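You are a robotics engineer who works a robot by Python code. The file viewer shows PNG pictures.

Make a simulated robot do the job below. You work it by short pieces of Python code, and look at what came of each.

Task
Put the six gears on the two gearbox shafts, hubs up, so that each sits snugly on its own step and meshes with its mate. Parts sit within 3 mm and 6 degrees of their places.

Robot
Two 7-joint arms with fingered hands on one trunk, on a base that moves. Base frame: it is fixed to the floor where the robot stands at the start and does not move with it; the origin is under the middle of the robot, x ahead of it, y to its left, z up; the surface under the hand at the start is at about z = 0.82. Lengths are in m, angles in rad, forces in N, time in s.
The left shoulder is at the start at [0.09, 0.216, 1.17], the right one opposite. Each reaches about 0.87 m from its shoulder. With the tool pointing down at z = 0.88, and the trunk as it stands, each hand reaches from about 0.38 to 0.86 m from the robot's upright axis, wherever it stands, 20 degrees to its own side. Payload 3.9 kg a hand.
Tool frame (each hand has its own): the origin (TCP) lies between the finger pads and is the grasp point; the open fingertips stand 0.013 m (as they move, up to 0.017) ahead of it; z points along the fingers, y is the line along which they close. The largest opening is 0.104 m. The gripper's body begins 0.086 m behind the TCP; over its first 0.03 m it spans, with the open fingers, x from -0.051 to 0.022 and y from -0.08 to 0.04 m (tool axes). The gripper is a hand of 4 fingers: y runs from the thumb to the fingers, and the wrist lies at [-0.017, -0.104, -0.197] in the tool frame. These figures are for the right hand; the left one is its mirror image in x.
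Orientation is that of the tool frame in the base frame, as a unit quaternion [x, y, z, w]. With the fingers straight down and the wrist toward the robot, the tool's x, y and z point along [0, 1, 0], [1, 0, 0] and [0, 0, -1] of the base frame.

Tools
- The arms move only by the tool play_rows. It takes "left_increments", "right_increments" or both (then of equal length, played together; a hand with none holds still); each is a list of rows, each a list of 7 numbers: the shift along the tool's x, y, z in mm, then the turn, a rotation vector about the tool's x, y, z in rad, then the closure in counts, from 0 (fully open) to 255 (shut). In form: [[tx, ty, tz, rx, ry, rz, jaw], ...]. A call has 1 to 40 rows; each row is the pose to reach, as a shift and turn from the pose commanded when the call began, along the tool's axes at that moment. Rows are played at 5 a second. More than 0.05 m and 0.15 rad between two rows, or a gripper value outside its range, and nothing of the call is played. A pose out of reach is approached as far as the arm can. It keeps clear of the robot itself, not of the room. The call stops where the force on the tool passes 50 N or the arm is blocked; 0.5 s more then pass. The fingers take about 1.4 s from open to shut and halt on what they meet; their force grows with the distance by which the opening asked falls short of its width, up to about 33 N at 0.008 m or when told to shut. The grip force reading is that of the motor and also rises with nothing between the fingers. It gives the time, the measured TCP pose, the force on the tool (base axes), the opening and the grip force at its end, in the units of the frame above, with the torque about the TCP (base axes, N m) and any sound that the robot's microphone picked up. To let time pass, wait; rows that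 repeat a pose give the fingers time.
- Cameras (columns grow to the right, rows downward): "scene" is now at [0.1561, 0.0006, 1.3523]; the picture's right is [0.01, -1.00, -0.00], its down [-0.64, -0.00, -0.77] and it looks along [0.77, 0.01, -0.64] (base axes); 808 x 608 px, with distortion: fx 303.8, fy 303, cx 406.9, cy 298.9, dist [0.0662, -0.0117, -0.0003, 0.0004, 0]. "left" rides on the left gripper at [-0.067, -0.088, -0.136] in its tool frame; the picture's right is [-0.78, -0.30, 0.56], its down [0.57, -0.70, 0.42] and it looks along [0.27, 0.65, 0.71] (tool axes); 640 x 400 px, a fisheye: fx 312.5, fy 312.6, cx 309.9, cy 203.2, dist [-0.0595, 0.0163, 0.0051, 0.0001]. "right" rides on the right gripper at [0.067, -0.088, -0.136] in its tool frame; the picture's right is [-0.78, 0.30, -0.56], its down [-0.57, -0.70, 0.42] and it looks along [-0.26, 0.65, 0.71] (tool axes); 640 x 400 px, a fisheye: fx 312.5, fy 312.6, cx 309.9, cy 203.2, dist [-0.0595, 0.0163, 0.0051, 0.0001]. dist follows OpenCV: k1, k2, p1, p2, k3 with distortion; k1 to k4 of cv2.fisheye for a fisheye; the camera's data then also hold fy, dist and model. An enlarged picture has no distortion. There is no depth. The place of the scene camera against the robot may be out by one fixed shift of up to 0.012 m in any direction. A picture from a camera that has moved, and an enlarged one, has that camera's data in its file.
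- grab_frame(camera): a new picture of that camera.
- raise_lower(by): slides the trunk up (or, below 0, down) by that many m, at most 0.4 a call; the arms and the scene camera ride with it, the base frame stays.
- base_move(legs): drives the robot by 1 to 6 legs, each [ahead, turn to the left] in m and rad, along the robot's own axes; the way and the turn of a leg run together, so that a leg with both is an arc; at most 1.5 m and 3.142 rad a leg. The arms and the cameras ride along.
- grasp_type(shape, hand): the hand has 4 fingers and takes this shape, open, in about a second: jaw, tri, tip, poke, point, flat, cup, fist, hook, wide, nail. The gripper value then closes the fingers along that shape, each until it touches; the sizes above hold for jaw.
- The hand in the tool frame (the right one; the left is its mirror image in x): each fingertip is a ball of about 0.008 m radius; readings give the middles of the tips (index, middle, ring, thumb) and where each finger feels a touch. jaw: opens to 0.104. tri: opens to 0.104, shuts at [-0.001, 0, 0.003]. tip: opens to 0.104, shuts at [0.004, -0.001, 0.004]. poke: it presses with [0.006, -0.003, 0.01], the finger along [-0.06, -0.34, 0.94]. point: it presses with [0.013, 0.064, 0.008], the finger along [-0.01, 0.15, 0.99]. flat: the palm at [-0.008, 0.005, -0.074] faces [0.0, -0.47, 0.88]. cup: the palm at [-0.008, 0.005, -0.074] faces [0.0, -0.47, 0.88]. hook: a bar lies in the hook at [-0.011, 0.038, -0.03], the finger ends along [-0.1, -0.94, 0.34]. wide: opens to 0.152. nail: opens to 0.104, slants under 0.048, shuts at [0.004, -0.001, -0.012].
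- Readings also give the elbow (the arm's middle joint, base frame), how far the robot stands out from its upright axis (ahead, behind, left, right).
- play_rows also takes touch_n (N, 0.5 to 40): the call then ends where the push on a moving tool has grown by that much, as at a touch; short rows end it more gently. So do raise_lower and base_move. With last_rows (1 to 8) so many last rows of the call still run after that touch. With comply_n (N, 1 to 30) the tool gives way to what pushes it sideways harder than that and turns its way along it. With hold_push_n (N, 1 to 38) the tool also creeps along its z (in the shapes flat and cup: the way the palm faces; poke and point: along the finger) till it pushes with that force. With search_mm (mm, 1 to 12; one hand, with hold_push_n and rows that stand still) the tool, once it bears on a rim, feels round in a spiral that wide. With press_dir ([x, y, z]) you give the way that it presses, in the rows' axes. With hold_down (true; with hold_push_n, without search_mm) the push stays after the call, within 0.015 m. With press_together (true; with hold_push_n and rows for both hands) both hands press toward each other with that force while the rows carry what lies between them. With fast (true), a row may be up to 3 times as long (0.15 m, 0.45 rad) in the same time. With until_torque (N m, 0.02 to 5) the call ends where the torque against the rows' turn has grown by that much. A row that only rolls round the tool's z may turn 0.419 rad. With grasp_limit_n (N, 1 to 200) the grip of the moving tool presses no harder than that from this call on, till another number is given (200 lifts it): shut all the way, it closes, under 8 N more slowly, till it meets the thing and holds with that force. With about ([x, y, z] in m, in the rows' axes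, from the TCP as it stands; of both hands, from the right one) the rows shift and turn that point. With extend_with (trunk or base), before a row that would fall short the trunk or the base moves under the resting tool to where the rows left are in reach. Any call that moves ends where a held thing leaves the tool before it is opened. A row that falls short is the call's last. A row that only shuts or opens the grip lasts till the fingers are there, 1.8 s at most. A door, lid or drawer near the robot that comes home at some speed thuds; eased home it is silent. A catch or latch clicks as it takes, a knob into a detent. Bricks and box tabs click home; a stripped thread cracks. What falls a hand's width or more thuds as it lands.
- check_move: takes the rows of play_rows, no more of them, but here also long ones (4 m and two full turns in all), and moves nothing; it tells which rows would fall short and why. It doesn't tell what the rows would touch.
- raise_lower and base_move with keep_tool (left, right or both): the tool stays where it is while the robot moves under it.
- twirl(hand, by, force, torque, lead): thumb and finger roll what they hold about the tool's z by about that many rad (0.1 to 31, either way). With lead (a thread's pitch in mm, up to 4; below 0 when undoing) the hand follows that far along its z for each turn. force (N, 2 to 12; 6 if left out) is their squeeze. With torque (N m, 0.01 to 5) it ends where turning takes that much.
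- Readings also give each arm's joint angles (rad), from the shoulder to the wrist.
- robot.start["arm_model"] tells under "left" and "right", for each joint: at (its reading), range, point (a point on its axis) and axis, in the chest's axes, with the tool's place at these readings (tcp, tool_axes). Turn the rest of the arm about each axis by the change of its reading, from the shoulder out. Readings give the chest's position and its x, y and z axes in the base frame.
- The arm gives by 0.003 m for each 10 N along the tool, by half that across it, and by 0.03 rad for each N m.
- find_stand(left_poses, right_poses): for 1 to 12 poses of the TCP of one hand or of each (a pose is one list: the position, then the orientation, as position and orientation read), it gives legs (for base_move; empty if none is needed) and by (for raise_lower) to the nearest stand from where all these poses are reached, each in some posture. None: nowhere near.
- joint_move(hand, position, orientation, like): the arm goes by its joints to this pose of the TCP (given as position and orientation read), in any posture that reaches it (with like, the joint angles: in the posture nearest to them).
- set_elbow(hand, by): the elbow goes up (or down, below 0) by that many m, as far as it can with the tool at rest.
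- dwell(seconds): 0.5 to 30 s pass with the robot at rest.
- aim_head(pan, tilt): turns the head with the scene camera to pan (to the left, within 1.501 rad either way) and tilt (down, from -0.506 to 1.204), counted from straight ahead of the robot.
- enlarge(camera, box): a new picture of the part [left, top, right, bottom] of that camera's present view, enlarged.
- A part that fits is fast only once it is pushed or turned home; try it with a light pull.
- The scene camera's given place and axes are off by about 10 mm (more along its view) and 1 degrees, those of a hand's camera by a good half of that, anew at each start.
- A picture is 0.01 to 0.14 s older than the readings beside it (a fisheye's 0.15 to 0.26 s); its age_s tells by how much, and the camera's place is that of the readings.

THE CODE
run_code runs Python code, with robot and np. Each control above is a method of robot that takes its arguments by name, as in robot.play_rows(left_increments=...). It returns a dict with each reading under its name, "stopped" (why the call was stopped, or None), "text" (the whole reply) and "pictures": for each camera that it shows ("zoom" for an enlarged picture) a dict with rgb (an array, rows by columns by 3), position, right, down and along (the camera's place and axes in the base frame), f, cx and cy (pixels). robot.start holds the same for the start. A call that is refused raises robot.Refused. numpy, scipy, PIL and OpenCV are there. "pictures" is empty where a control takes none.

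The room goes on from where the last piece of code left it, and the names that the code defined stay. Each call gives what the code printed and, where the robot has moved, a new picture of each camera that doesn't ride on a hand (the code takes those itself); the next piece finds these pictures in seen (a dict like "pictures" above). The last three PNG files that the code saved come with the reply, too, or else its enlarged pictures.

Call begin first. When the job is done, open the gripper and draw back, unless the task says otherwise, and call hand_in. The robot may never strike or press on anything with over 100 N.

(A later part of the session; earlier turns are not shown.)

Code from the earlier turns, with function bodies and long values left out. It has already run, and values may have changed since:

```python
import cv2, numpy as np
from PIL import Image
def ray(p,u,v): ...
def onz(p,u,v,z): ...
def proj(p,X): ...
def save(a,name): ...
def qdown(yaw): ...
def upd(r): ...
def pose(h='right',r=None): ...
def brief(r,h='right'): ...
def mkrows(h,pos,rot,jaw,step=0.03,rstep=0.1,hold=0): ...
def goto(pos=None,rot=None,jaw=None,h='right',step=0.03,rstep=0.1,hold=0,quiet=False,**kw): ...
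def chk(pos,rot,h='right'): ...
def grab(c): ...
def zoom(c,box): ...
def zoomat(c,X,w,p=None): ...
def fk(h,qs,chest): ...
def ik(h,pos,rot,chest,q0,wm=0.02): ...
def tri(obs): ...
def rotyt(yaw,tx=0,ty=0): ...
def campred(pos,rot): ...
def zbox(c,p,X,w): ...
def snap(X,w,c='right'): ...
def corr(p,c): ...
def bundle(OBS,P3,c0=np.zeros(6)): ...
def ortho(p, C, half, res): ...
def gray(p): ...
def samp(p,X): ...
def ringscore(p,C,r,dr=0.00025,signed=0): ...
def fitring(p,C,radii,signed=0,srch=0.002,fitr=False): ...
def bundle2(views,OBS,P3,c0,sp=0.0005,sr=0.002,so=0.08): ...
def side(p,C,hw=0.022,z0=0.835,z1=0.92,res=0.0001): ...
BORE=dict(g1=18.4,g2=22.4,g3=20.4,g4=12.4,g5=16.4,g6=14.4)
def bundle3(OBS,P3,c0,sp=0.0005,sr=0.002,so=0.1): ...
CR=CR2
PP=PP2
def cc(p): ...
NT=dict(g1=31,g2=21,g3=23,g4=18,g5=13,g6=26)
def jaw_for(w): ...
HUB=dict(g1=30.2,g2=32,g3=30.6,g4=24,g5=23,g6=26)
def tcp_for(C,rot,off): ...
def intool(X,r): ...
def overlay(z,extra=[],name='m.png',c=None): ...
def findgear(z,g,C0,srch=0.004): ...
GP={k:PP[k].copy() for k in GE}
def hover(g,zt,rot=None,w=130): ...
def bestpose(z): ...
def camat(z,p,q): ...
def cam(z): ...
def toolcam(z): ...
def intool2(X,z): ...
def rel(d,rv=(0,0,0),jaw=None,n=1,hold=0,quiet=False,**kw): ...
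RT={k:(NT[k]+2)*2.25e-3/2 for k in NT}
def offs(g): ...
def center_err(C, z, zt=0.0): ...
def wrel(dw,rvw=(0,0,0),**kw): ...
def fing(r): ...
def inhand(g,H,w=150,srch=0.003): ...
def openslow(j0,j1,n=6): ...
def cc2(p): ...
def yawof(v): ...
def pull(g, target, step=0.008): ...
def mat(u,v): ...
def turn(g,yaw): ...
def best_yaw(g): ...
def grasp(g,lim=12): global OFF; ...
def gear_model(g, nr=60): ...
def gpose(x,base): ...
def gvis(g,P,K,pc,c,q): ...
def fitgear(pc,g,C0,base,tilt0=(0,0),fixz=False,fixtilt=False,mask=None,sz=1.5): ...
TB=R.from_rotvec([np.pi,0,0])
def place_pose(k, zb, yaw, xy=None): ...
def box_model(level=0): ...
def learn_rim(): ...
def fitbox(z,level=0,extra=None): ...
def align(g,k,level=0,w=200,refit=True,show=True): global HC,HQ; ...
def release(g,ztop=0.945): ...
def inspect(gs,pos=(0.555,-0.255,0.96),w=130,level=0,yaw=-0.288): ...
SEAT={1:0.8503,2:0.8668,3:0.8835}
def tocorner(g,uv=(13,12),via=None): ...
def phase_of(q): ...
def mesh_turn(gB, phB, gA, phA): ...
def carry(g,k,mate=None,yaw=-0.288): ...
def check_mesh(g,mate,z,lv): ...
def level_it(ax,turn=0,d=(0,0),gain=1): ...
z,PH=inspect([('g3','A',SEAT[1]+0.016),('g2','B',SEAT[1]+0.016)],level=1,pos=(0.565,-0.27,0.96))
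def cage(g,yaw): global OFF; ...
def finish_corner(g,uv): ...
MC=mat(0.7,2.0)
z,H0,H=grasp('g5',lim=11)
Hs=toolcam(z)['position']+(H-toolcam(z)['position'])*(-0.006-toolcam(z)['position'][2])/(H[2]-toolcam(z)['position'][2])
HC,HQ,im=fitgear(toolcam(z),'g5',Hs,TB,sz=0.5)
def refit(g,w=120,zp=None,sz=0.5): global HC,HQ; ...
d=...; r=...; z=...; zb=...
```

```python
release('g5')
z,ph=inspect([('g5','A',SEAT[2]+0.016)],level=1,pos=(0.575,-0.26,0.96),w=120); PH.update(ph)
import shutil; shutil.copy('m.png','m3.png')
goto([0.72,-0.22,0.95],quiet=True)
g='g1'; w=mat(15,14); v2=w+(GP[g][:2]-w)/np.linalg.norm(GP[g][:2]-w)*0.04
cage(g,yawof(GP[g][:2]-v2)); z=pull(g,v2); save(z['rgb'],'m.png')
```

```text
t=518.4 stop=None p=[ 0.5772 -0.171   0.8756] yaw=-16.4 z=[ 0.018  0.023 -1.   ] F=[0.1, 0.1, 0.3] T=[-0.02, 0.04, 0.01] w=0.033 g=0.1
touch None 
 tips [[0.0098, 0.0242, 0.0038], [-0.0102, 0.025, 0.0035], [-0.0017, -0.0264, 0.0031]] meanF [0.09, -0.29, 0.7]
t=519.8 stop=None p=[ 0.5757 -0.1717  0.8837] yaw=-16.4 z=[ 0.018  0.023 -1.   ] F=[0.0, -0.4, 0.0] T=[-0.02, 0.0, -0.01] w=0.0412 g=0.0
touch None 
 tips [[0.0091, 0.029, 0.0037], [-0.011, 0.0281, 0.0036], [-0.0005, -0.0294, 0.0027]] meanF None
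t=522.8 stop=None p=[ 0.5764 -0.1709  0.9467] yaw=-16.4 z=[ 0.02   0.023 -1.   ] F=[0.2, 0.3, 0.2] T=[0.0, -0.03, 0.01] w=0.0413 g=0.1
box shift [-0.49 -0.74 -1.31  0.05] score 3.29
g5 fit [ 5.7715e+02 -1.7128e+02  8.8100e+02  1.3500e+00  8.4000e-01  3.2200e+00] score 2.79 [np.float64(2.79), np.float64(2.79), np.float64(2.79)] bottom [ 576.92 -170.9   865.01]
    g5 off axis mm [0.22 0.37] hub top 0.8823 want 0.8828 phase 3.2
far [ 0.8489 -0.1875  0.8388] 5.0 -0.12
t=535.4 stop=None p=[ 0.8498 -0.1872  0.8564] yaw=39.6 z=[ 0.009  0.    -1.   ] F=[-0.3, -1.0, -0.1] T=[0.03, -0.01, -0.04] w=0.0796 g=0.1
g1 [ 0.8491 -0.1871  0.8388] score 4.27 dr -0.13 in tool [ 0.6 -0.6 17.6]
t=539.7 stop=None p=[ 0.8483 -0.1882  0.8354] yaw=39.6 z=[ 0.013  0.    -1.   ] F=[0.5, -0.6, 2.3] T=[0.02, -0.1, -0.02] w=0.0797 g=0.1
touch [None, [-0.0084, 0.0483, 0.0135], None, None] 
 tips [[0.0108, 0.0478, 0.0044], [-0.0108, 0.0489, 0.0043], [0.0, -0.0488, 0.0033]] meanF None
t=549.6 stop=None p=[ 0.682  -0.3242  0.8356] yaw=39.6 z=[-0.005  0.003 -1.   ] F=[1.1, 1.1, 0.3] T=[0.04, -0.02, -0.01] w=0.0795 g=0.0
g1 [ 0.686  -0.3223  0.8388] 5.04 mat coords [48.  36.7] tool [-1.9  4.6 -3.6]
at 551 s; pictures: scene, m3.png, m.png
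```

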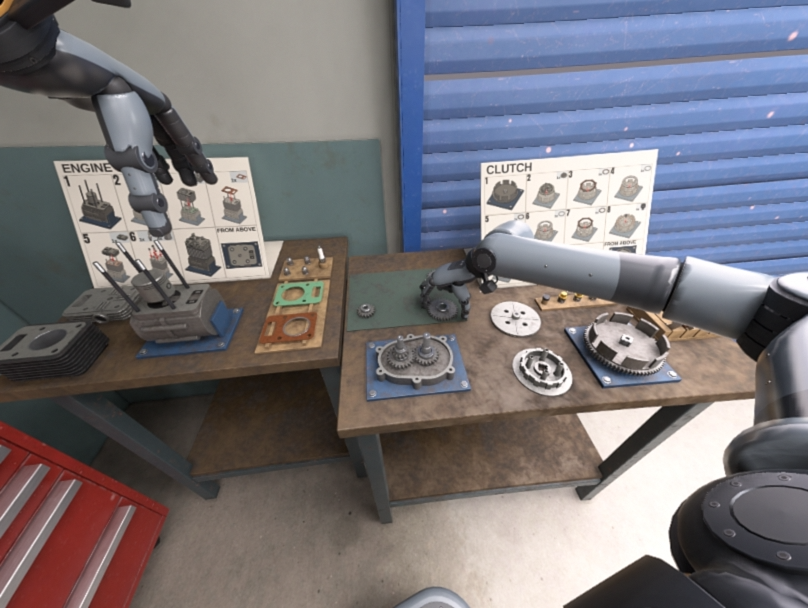

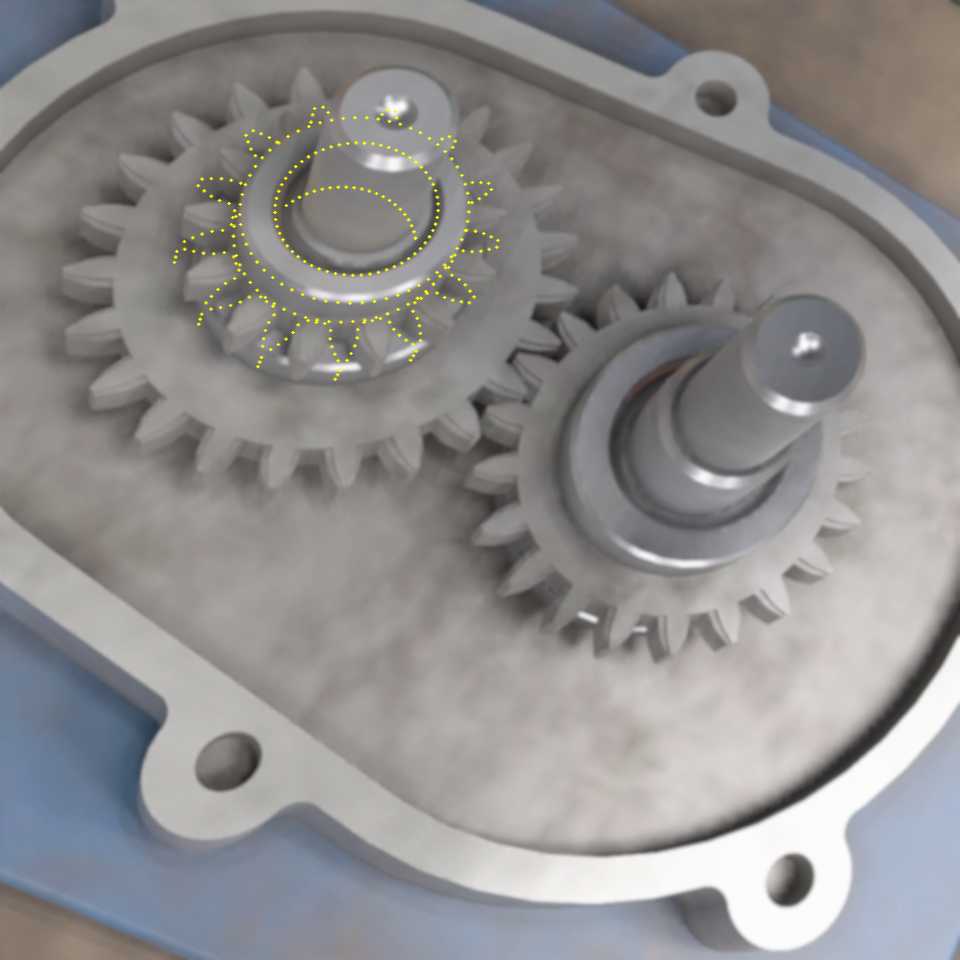

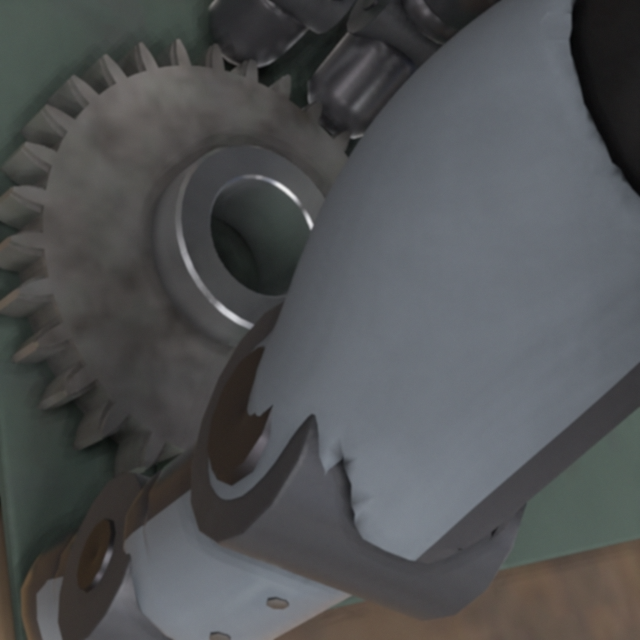

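```python
finish_corner('g1',(14,12))
shutil.copy('m2.png','m3.png')
z,H0,H=grasp('g1',lim=15)
HC=H; ax=refit('g1',170,-0.006)
```

```text
t=555.2 stop=None p=[ 0.6484 -0.3497  0.837 ] yaw=39.6 z=[-0.006  0.001 -1.   ] F=[1.0, 1.2, 0.4] T=[-0.03, 0.0, 0.0] w=0.0785 g=0.1
mat coords 13.5 14.0 margin 14.1 yaw -68
mat coords 13.5 14.0 margin 14.1 yaw -68
[ 0.6548 -0.3486  0.8388] 9.2
mat coords 14.0 14.3 margin 13.8 yaw -68
mat coords 14.0 14.3 margin 13.8 yaw -68
t=566.0 stop=None p=[ 0.655  -0.3473  0.8558] yaw=-68.2 z=[-0.003 -0.007 -1.   ] F=[0.0, 0.1, 0.8] T=[0.0, 0.01, -0.02] w=0.0789 g=0.2
g1 [ 0.6548 -0.3481  0.8388] score 9.57 dr 0.24 in tool [-0.4  0.6 17. ]
t=570.6 stop=stopped in row 10 (right hand): the force on the tool changed by as much as was asked; the commanded pose now lies on the row's line, as far along as the tool got p=[ 0.6541 -0.3478  0.8335] yaw=-68.2 z=[-0.003 -0.007 -1.   ] F=[0.3, 0.0, 0.9] T=[-0.04, -0.01, 0.0] w=0.0786 g=0.1
touch [None, [-0.0111, 0.0484, 0.0132], None, None] 
 tips [[0.0115, 0.0488, 0.0046], [-0.0108, 0.0478, 0.0047], [0.0, -0.0488, 0.0033]] meanF None
t=571.8 stop=None p=[ 0.6537 -0.3464  0.8329] yaw=-68.1 z=[ 0.004 -0.009 -1.   ] F=[0.1, 0.0, 3.1] T=[-0.1, -0.03, 0.0] w=0.0787 g=0.1
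touch [None, [-0.0107, 0.0486, 0.0132], None, None] 
 tips [[0.0115, 0.0488, 0.0046], [-0.0116, 0.0486, 0.004], [0.0, -0.0488, 0.0033]] meanF [0.18, -0.13, 2.24]
t=573.6 stop=None p=[ 0.6539 -0.3464  0.833 ] yaw=-68.2 z=[-0.001 -0.006 -1.   ] F=[1.1, -0.7, 3.0] T=[-0.03, 0.03, 0.0] w=0.0646 g=5.9
touch [[0.007, 0.0367, 0.0023], [-0.01, 0.0402, 0.0073], None, [-0.0002, -0.0377, 0.0045]] 
 tips [[0.0112, 0.0418, 0.0029], [-0.0107, 0.043, 0.0028], [-0.0005, -0.042, 0.002]] meanF [0.67, -0.64, 2.98]
t=574.8 stop=None p=[ 0.654  -0.3463  0.8331] yaw=-68.3 z=[ 0.001 -0.006 -1.   ] F=[1.5, 0.2, 5.5] T=[-0.08, -0.06, -0.01] w=0.0635 g=15.5
touch [[0.0077, 0.0374, 0.0044], [-0.0103, 0.0379, 0.0063], None, [0.0003, -0.0362, 0.0026]] 
 tips [[0.0108, 0.0404, 0.004], [-0.0109, 0.0424, 0.0043], [-0.0002, -0.0397, 0.0032]] meanF [0.82, -0.52, 3.22]
[ 0.6535 -0.3471  0.8388] 7.083334704229317 [-1.4  0.4 -7.4]
t=577.5 stop=None p=[ 0.6546 -0.347   0.8343] yaw=-68.2 z=[-0.003 -0.005 -1.   ] F=[-0.2, -0.1, -3.0] T=[-0.02, 0.03, -0.02] w=0.0633 g=14.8
touch [[0.0087, 0.0373, 0.004], [-0.0098, 0.0365, 0.0035], None, [-0.0007, -0.0354, 0.0035]] 
 tips [[0.0108, 0.0404, 0.004], [-0.0109, 0.0424, 0.0043], [-0.0007, -0.0406, 0.0016]] meanF [0.16, 0.02, -2.2]
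in hand [-1.32 -0.13 -7.38] score 6.43 dr 0.21 w 0.0657 F [0.32, 0.46, -2.48]
g1 fit [-1.39  0.4  -7.    0.3  -0.28  1.68] score 3.42 [np.float64(3.42), np.float64(3.42), np.float64(3.42)] bottom [-1.47  0.32  8.99]
axis [0.009 0.001 1.   ] w 0.0657 F [0.15, -0.28, -2.69]
at 580 s; pictures: scene, m3.png, m2.png
```

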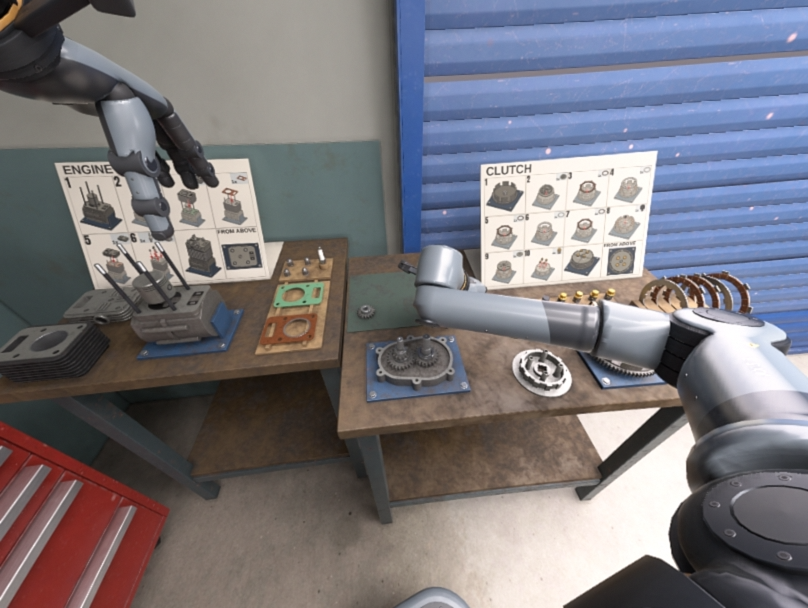

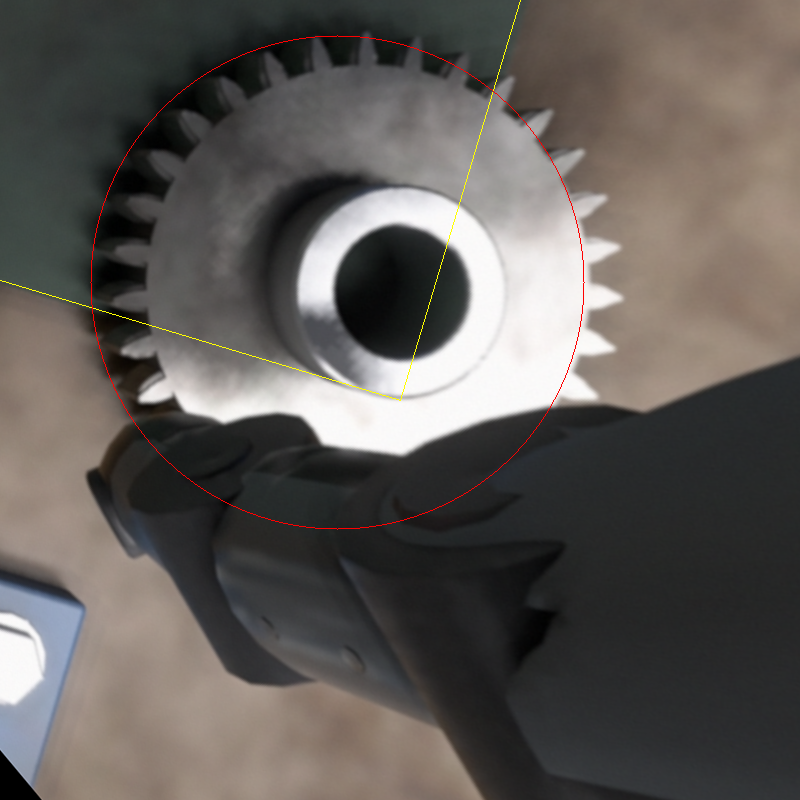

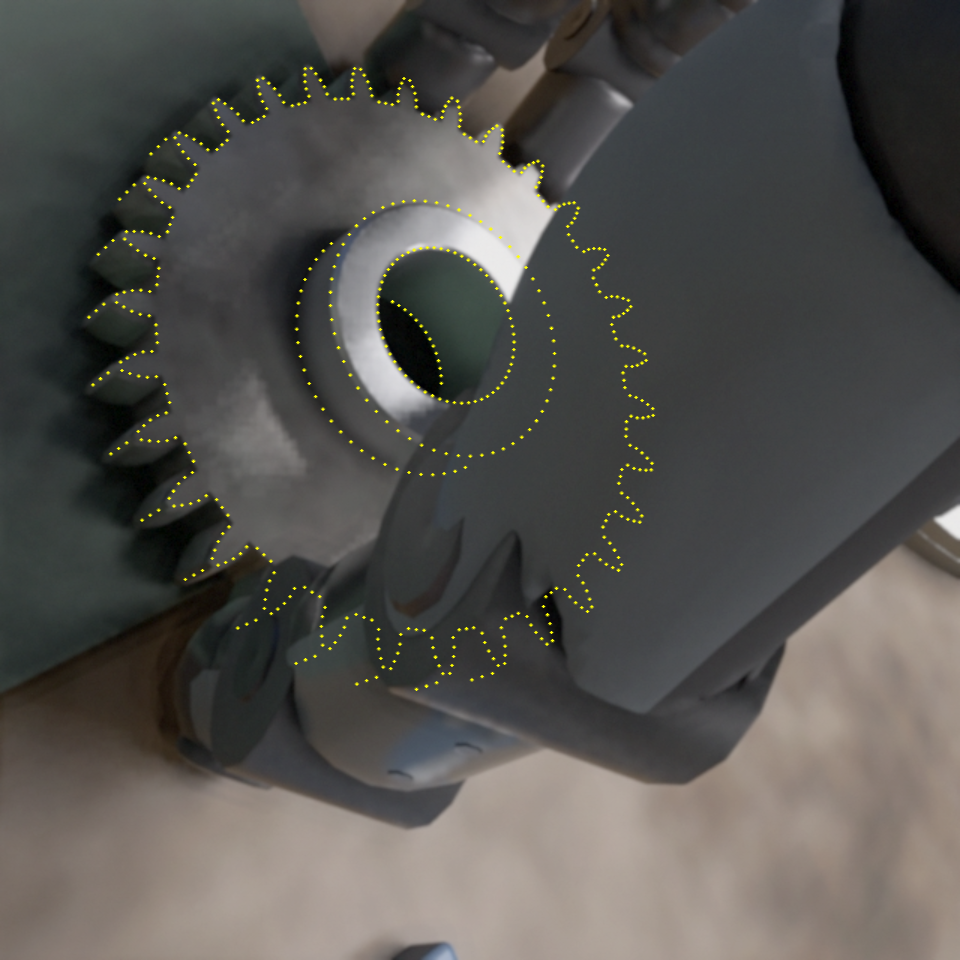

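```python
r=rel([0,0,-30],n=6,hold=2); fing(r)
ax=refit('g1',170,-0.0065)
carry('g1','B')
def mate_phase(g,lv,k='A'):
    z=snap(np.r_[PP[k][:2],0.87],190); SH,_=fitbox(z,1); dz=SH[k][2]-PP[k][2]
    z2=zbox('right',corr(z['full'],CR),np.r_[PP[k][:2],SEAT[lv]+0.008],90); z2['r']=z['r']; pc=cam(z2)
    C=np.r_[SH[k][:2],SEAT[lv]+0.008+dz]; N=NT[g]
    d=pc['position']-C; a0=np.arctan2(d[1],d[0]); th=a0+np.linspace(-1,1,400)*(2*np.pi/N)*round(N*0.23)
    U=np.c_[np.cos(th),np.sin(th),0*th]; out=[]
    for r_ in (RT[g]-0.0042,RT[g]-0.0032,RT[g]-0.0022):
        I=samp(pc,C+U*r_); I=I-I.mean(); h=(I*np.exp(1j*N*th)).mean(); out.append(h)
    ph=np.degrees(np.angle(sum(out)))/N%(360/N); print('phase',round(ph,2),[round(np.degrees(np.angle(h))/N%(360/N),1) for h in out],np.abs(out).round(1))
    im=ortho(pc,C,0.032,0.00008); im=np.clip((im.astype(float)-np.percentile(im,2))*255/(np.percentile(im,99)-np.percentile(im,2)),0,255).astype(np.uint8)
    for i in range(N):
        a=np.radians(ph+i*360/N); f_=lambda r_:(int(400-r_*np.sin(a)/0.00008),int(400-r_*np.cos(a)/0.00008))
        cv2.line(im,f_(RT[g]-0.002),f_(RT[g]+0.001),(255,255,0),1)
    save(im,'m3.png'); return ph
PH['g5']=mate_phase('g5',2)
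ax=refit('g1',170,-0.0065)
print('turn',mesh_turn('g1',phase_of(pose()[1]*HQ),'g5',PH['g5']))
```

```text
t=584.8 stop=None p=[ 0.6544 -0.3464  0.866 ] yaw=-68.2 z=[-0.001 -0.004 -1.   ] F=[1.1, 0.3, -2.3] T=[0.0, 0.0, -0.02] w=0.0655 g=15.3
touch [[0.0079, 0.0366, 0.0044], [-0.0101, 0.0365, 0.0043], None, [0.0002, -0.0342, 0.0026]] 
 tips [[0.0108, 0.0404, 0.004], [-0.0109, 0.0424, 0.0043], [0.0002, -0.0399, 0.0034]] meanF [-0.09, -0.06, -2.54]
g1 fit [-1.54  0.61 -6.63  0.05 -0.12  1.67] score 2.77 [np.float64(2.77), np.float64(2.77), np.float64(2.77)] bottom [-1.58  0.6   9.37]
axis [0.005 0.004 1.   ] w 0.0655 F [0.23, 0.04, -2.58]
t=593.7 stop=None p=[ 0.5626 -0.2166  0.9295] yaw=-16.5 z=[ 0.002  0.004 -1.   ] F=[0.0, -0.1, -2.9] T=[0.0, -0.06, 0.02] w=0.0648 g=14.6
box shift [-0.47  1.07 -2.06 -0.14] score 2.51
phase 16.21 [np.float64(16.0), np.float64(16.4), np.float64(16.2)] [5.2 5.4 5. ]
g1 fit [-1.54  0.66 -6.39  0.2   1.04  1.78] score 2.57 [np.float64(2.57), np.float64(2.57), np.float64(2.1)] bottom [-1.24  0.6   9.61]
axis [-0.003 -0.022  1.   ] w 0.0648 F [0.07, 0.16, -2.43]
turn -1.0536017755373863
at 598 s; pictures: scene, m3.png, m2.png
```

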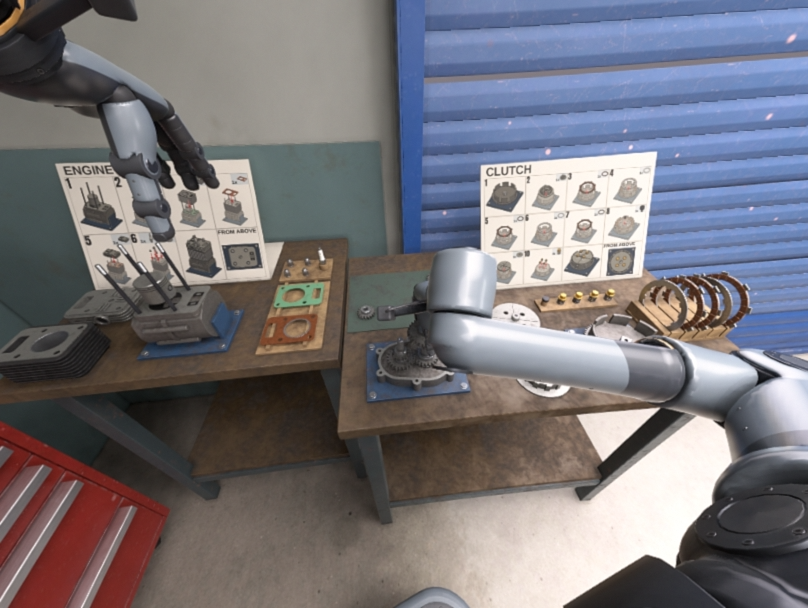

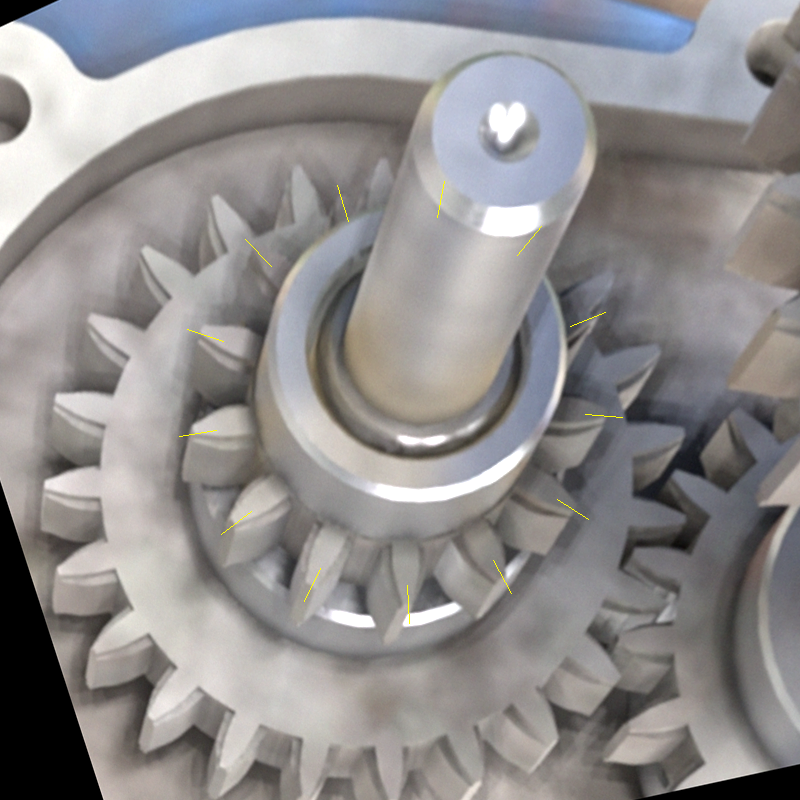

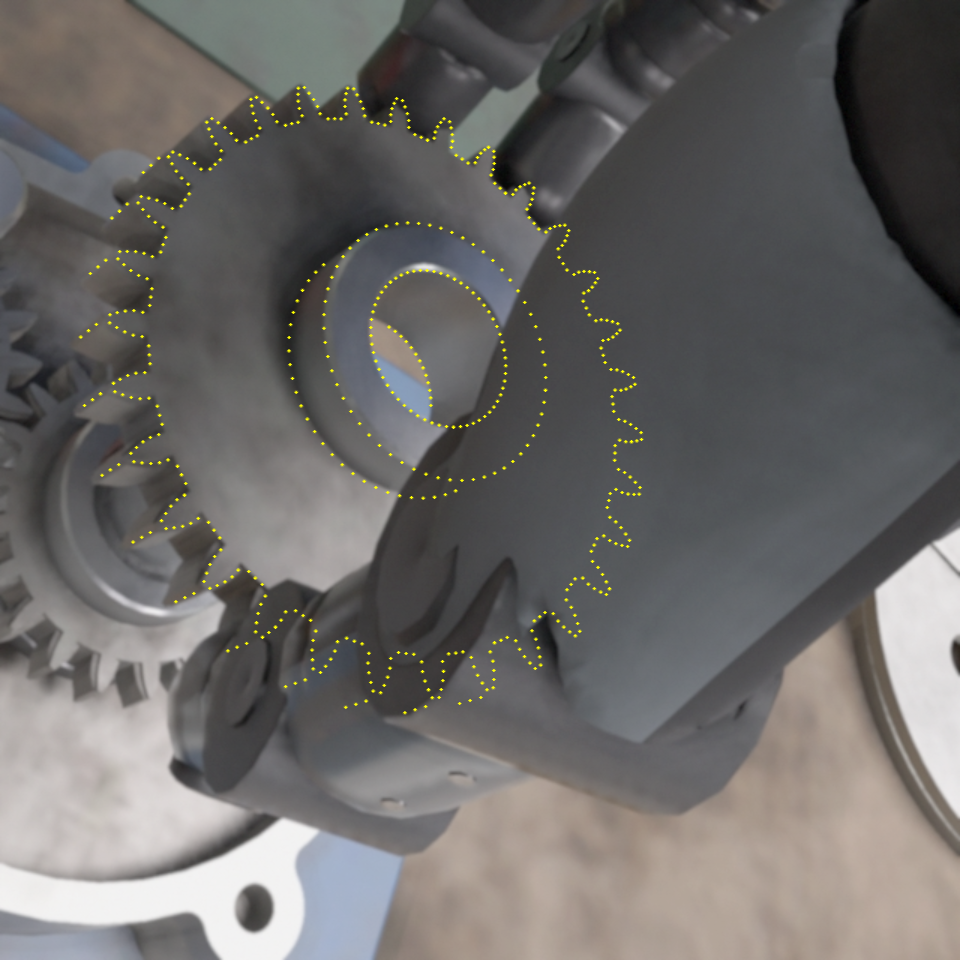

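```python
level_it(ax,-1.05,gain=0.7)
d,zb,ax,z=align('g1','B',level=1,w=240,refit=False,show=False)
wrel([d[0]*0.9,d[1]*0.9,0],quiet=True)
r=wrel([0,0,-(zb-0.887)*1000],n=14,hold=1,touch_n=2.5)
ax=refit('g1',170,-0.0065)
d,zb,ax,z=align('g1','B',level=1,w=250,refit=False)
print('turn',mesh_turn('g1',phase_of(bestpose(z)[1]*HQ),'g5',PH['g5']))
```

```text
t=600.6 stop=None p=[ 0.5624 -0.2162  0.9293] yaw=-17.4 z=[-0.01  -0.017 -1.   ] F=[-0.3, 0.1, -1.8] T=[0.02, 0.0, 0.01] w=0.0648 g=15.1
box shift [-0.19  0.53 -1.07  0.16] score 2.35
need xy [0.23 0.88] gear bottom z 0.9198 axis [ 0.008 -0.     1.   ] F [0.15, 0.15, -2.51] w 0.0648
t=606.7 stop=None p=[ 0.565  -0.2172  0.8966] yaw=-17.4 z=[-0.011 -0.018 -1.   ] F=[0.2, -0.1, -3.2] T=[-0.02, 0.02, 0.01] w=0.0647 g=15.3
g1 fit [-1.48  0.5  -6.7  -0.25  1.68  1.83] score 2.42 [np.float64(2.41), np.float64(2.41), np.float64(2.42)] bottom [-1.01  0.57  9.3 ]
axis [-0.003 -0.009  1.   ] w 0.0647 F [-0.02, 0.06, -2.52]
box shift [-0.21 -0.67 -2.25  0.15] score 2.12
need xy [0.06 0.08] gear bottom z 0.8873 axis [-0.003 -0.009  1.   ] F [-0.42, -0.02, -2.69] w 0.0646
turn -0.13084938261558723
at 611 s; pictures: scene, m2.png, m.png
```

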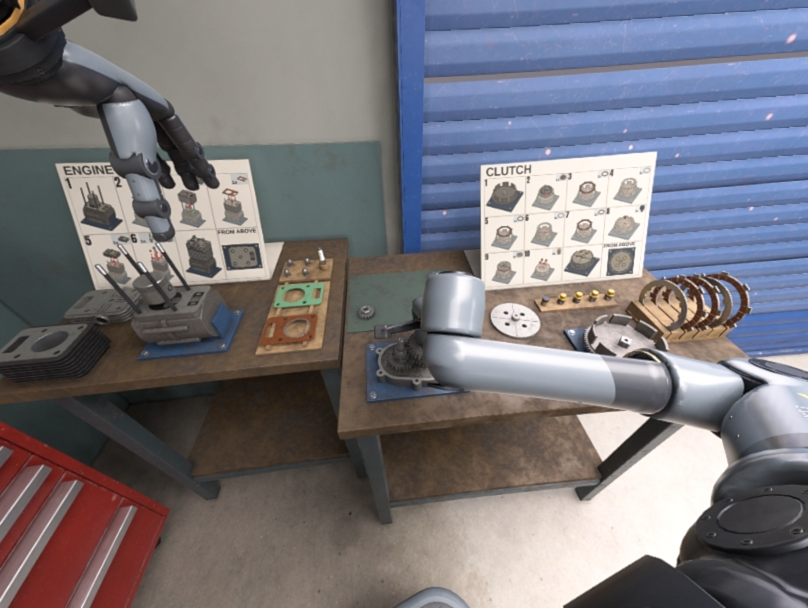

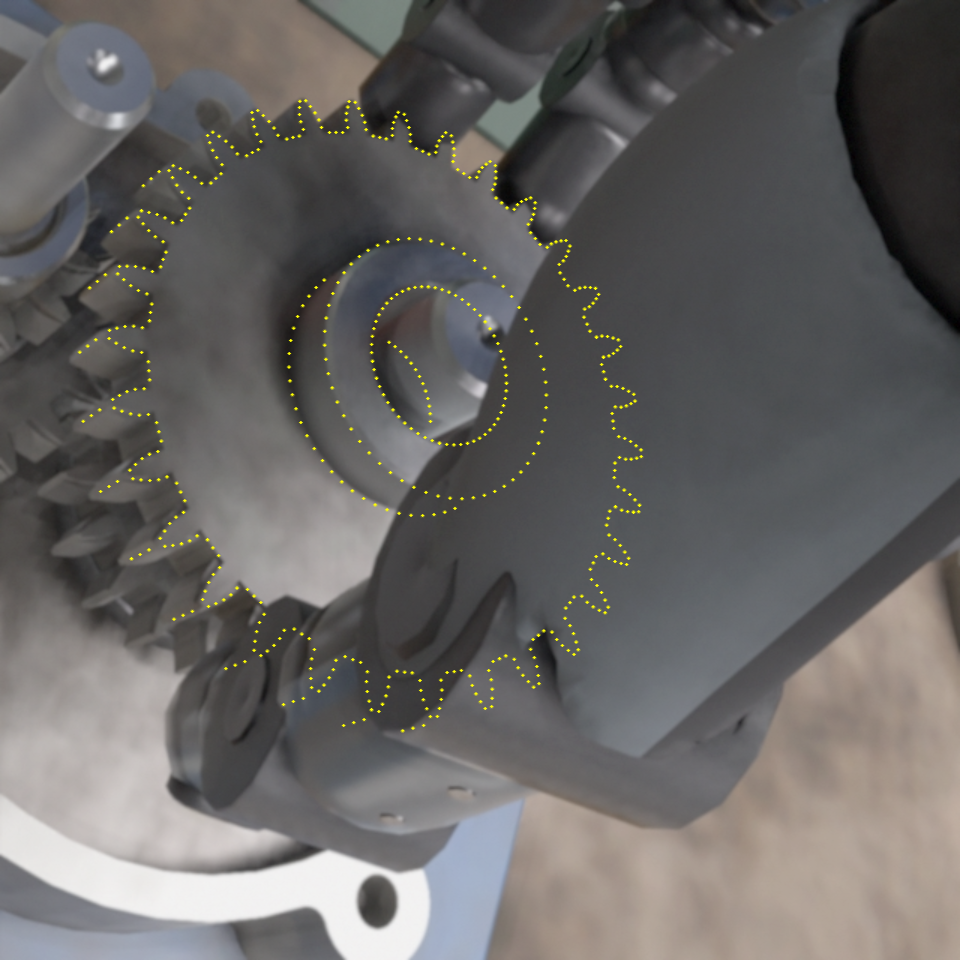

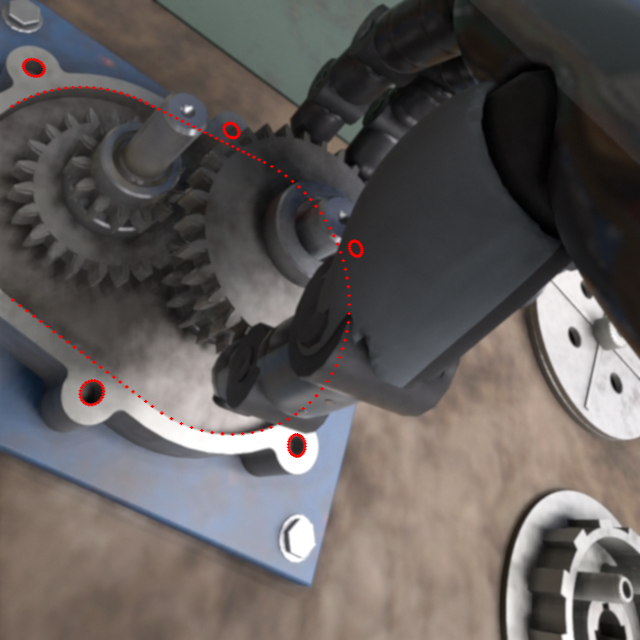

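```python
r=wrel([0,0,-(zb-SEAT[2]+0.0008)*1000],n=18,hold=1,touch_n=5); fing(r)
d,zb,ax,z=align('g1','B',level=1,w=250,refit=False)
```

```text
t=617.5 stop=None p=[ 0.5627 -0.2172  0.8764] yaw=-17.4 z=[-0.01  -0.017 -1.   ] F=[-0.6, -0.3, 1.6] T=[-0.01, 0.05, 0.03] w=0.0645 g=14.8
touch [[0.0094, 0.0373, 0.004], [-0.0098, 0.0371, 0.0043], None, [-0.0003, -0.0352, 0.003]] 
 tips [[0.0108, 0.0404, 0.004], [-0.0109, 0.0424, 0.0043], [0.0001, -0.0402, 0.0036]] meanF None
box shift [-0.51 -0.32 -2.18  0.21] score 2.19
need xy [-0.3  -0.48] gear bottom z 0.8681 axis [-0.002 -0.008  1.   ] F [-0.4, 0.03, 2.27] w 0.0639
at 619 s; pictures: scene, m.png
```

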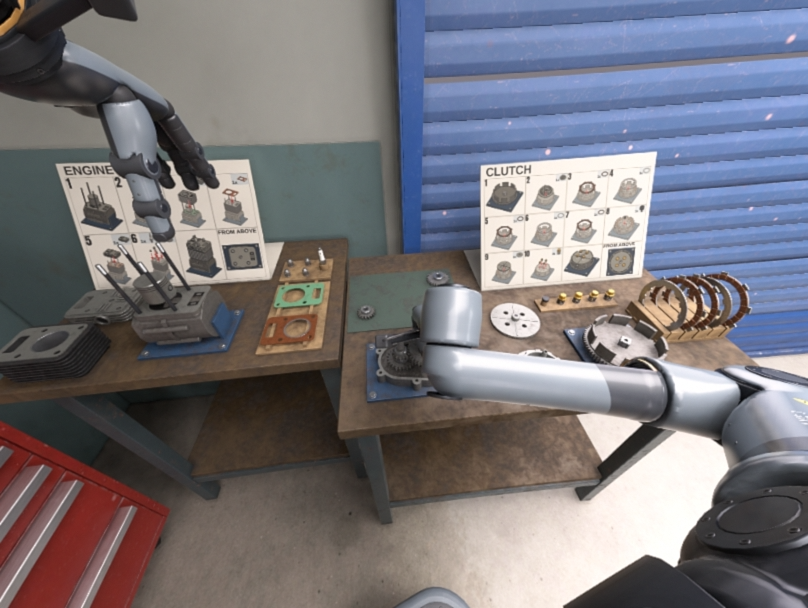

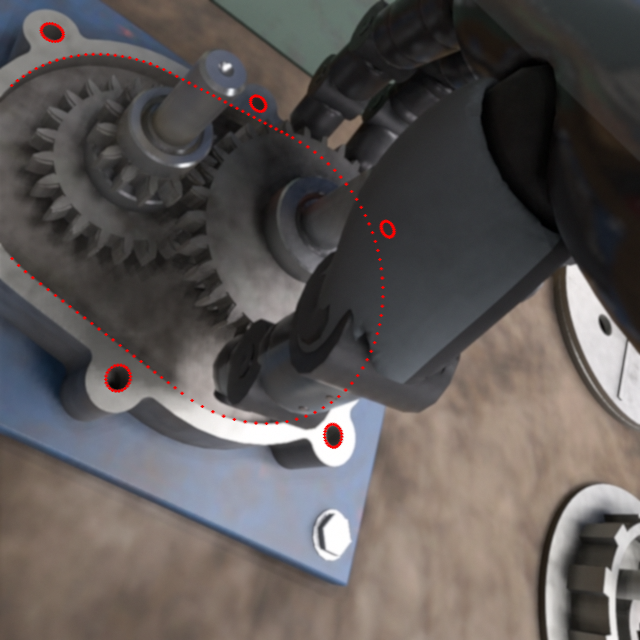

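```python
release('g1')
z,ph=inspect([('g1','B',SEAT[2]+0.016)],level=1,pos=(0.575,-0.28,0.96),w=130); PH.update(ph)
save(np.hstack([np.array(Image.open('m.png')),cv2.resize(z['rgb'],(960,960))]),'m3.png')
goto([0.69,-0.2,0.95],quiet=True)
g='g4'; v2=mat(42,24)
cage(g,yawof(GP[g][:2]-v2)); z=pull(g,v2); save(z['rgb'],'m.png')
```

```text
t=623.4 stop=None p=[ 0.5637 -0.2168  0.8769] yaw=-17.4 z=[-0.011 -0.018 -1.   ] F=[0.3, -0.6, -0.9] T=[0.0, 0.01, 0.0] w=0.0717 g=0.0
touch None 
 tips [[0.0119, 0.0439, 0.0038], [-0.0121, 0.044, 0.0027], [0.0007, -0.0447, 0.0034]] meanF [-0.13, -0.01, -0.21]
t=624.7 stop=None p=[ 0.5636 -0.2169  0.8831] yaw=-17.4 z=[-0.008 -0.016 -1.   ] F=[-0.6, 0.2, 0.8] T=[0.01, 0.02, 0.02] w=0.0817 g=0.0
touch None 
 tips [[0.0108, 0.0477, 0.0042], [-0.0109, 0.0472, 0.0043], [-0.0007, -0.0507, 0.0034]] meanF None
t=628.0 stop=None p=[ 0.5631 -0.216   0.946 ] yaw=-17.4 z=[-0.008 -0.016 -1.   ] F=[0.3, 0.7, 0.5] T=[0.0, -0.02, 0.03] w=0.0822 g=0.1
box shift [-0.48  0.69 -1.79  0.03] score 3.34
g1 fit [ 5.6306e+02 -2.1761e+02  8.8190e+02  4.3000e-01 -6.1000e-01  3.8500e+00] score 3.19 [np.float64(3.19), np.float64(3.19), np.float64(3.19)] bottom [ 563.23 -217.49  865.9 ]
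    g1 off axis mm [ 0.16 -0.06] hub top 0.8837 want 0.8828 phase 3.9
far [ 0.756  -0.1516  0.8388] 3.69 -0.09
t=640.3 stop=None p=[ 0.7543 -0.151   0.8562] yaw=64.2 z=[ 0.002 -0.    -1.   ] F=[-0.2, -0.1, 0.5] T=[0.02, 0.05, -0.01] w=0.0508 g=0.0
g4 [ 0.752  -0.1482  0.8388] score 1.37 dr -0.11 in tool [ 3.3  1.6 17.4]
Traceback (most recent call last):
  File "code72", line 7, in <module>
    cage(g,yawof(GP[g][:2]-v2)); z=pull(g,v2); save(z['rgb'],'m.png')
    ~~~~^^^^^^^^^^^^^^^^^^^^^^^
  File "code62", line 12, in cage
    if s<3.0 or np.linalg.norm(C-GP[g])>0.003: overlay(z,[(C,BORE[g]/2000,(255,0,0))]); raise RuntimeError('gear not found')
                                                                                        ^^^^^^^^^^^^^^^^^^^^^^^^^^^^^^^^^^^^
RuntimeError: gear not found
at 641 s; pictures: scene, m3.png, m.png
```

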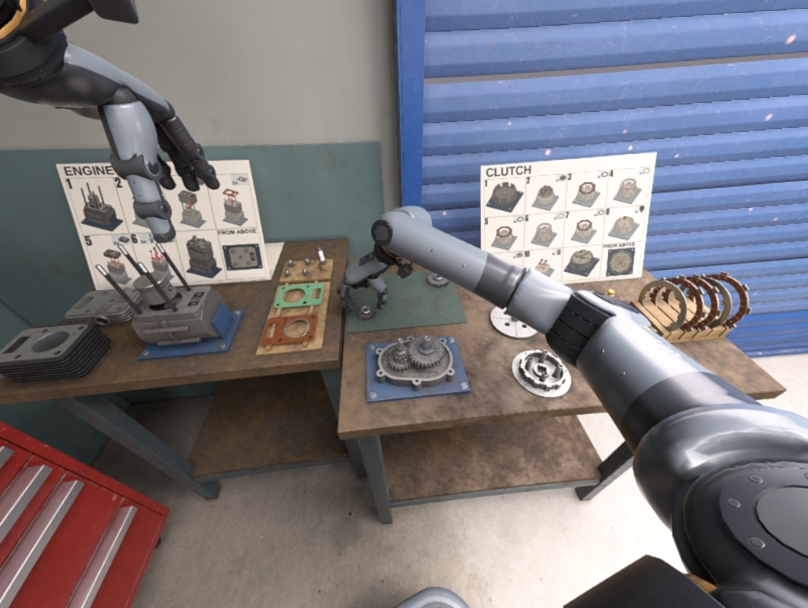

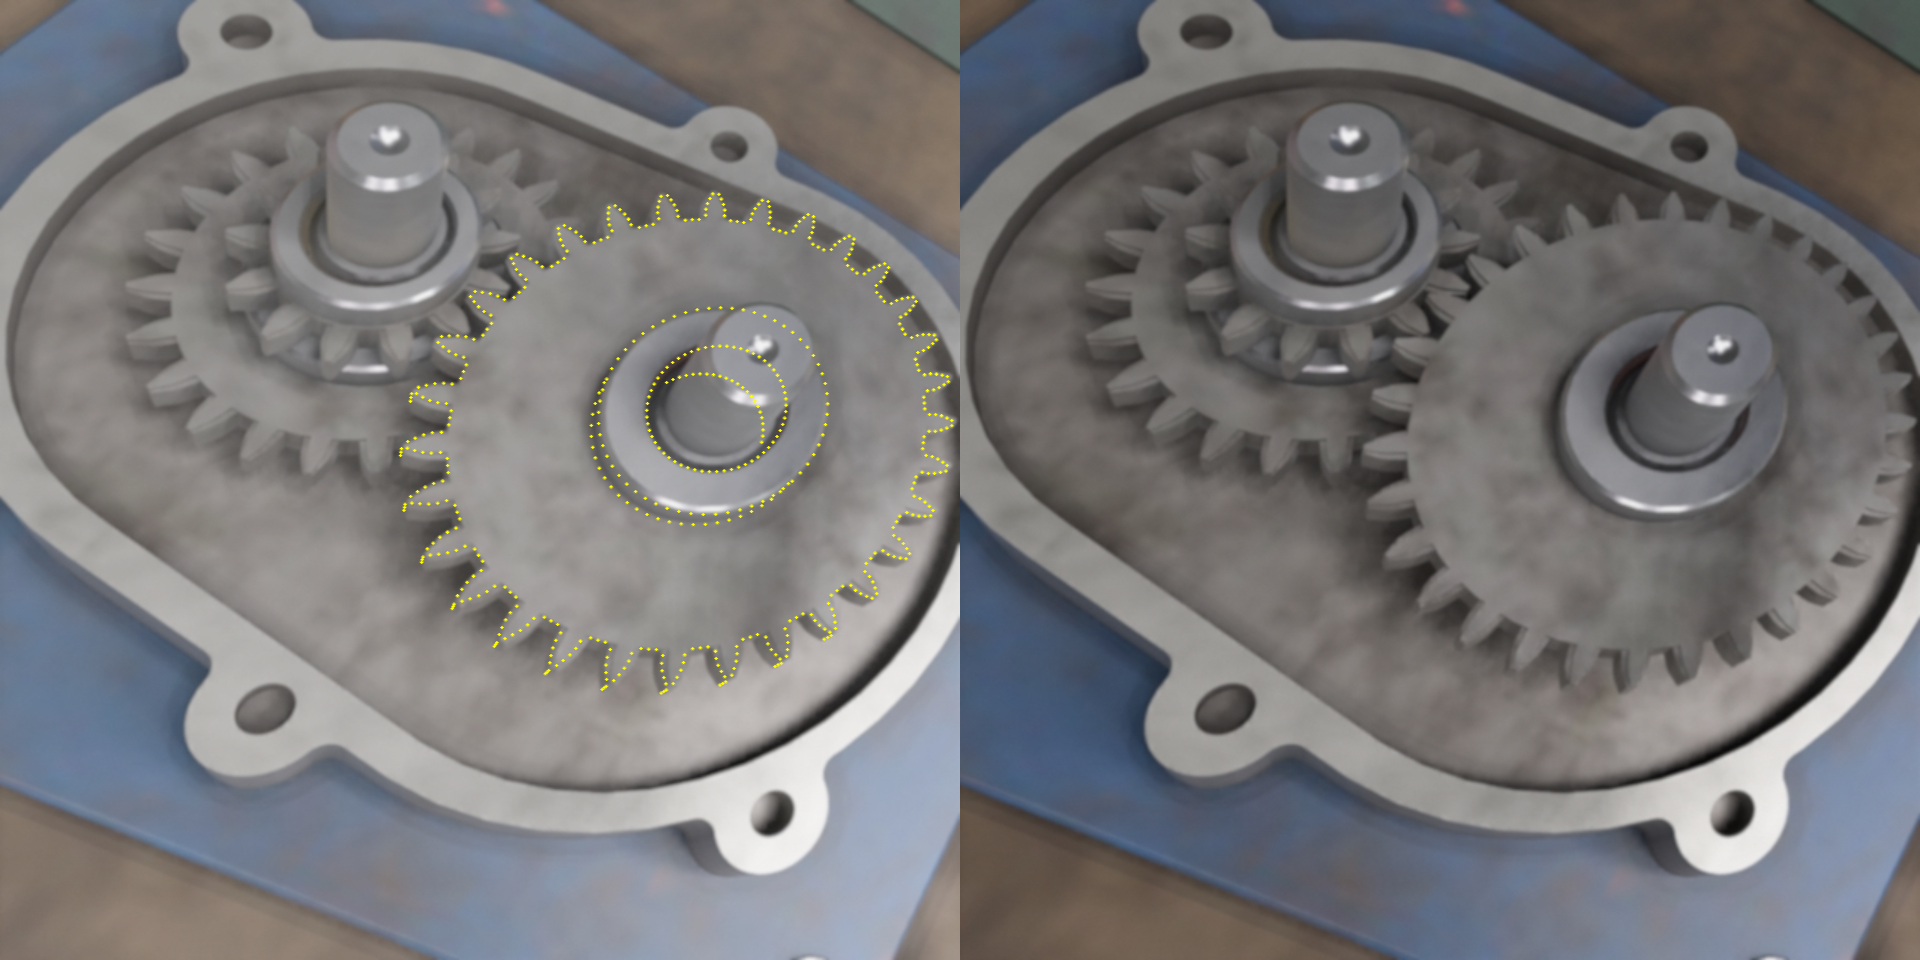

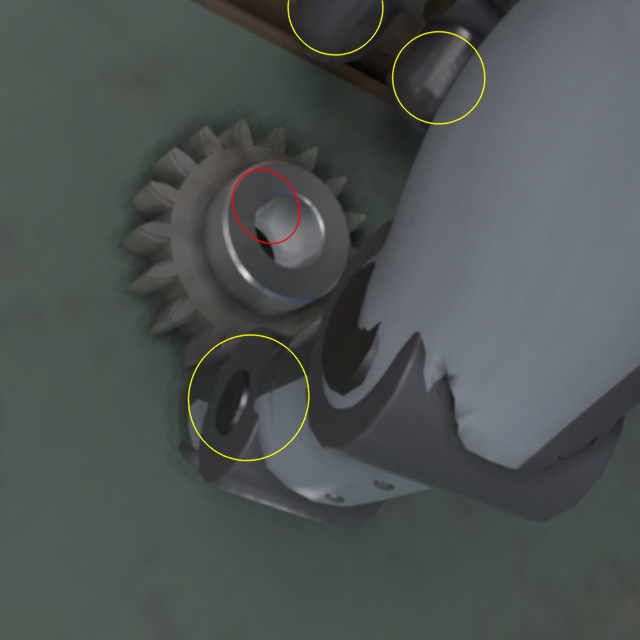

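```python
def findgear(z,g,C0,srch=0.004):
    pc=cam(z)
    C,s,dr=fitring(pc,C0,[BORE[g]/2000,HUB[g]/2000],signed=0,srch=srch,fitr=True)
    return C,s*0.6,dr
z=snap(GP['g4'],150); C,s,dr=findgear(z,'g4',GP['g4']); print(C.round(4),s,dr)
overlay(z,[(C,BORE['g4']/2000,(255,0,0)),(C,HUB['g4']/2000,(255,0,0))],'m2.png')
if s>3 and np.linalg.norm(C-GP['g4'])<0.003:
    cage(g,yawof(GP[g][:2]-v2)); z=pull(g,v2); save(z['rgb'],'m.png')
```

```text
[ 0.7559 -0.1517  0.8388] 5.458923774232266 -6.101108807944749e-05
far [ 0.7557 -0.152   0.8388] 4.69 -0.08
t=649.9 stop=None p=[ 0.7555 -0.1517  0.8575] yaw=64.2 z=[ 0.002 -0.    -1.   ] F=[-0.3, 0.1, 0.2] T=[0.04, 0.01, 0.0] w=0.0508 g=0.1
g4 [ 0.7561 -0.1531  0.8388] score 5.28 dr -0.1 in tool [-1.1 -1.  18.7]
t=654.5 stop=stopped in row 10 (right hand): the force on the tool changed by as much as was asked; the commanded pose now lies on the row's line, as far along as the tool got p=[ 0.7564 -0.1536  0.8358] yaw=64.3 z=[ 0.002  0.002 -1.   ] F=[-0.3, -1.0, 0.8] T=[-0.01, 0.01, 0.02] w=0.0508 g=0.0
touch [[0.0144, 0.0358, 0.0134], None, None, None] 
 tips [[0.0107, 0.033, 0.0038], [-0.0115, 0.0345, 0.0035], [0.0002, -0.0339, 0.0024]] meanF None
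t=663.8 stop=None p=[ 0.6682 -0.3285  0.8377] yaw=63.8 z=[-0.004 -0.001 -1.   ] F=[-0.1, 0.6, -0.1] T=[0.01, -0.02, 0.0] w=0.0509 g=0.0
g4 [ 0.6715 -0.3246  0.8388] 5.62 mat coords [41.7 23.4] tool [-2.2  4.9 -2.3]
at 665 s; pictures: scene, m2.png, m.png
```

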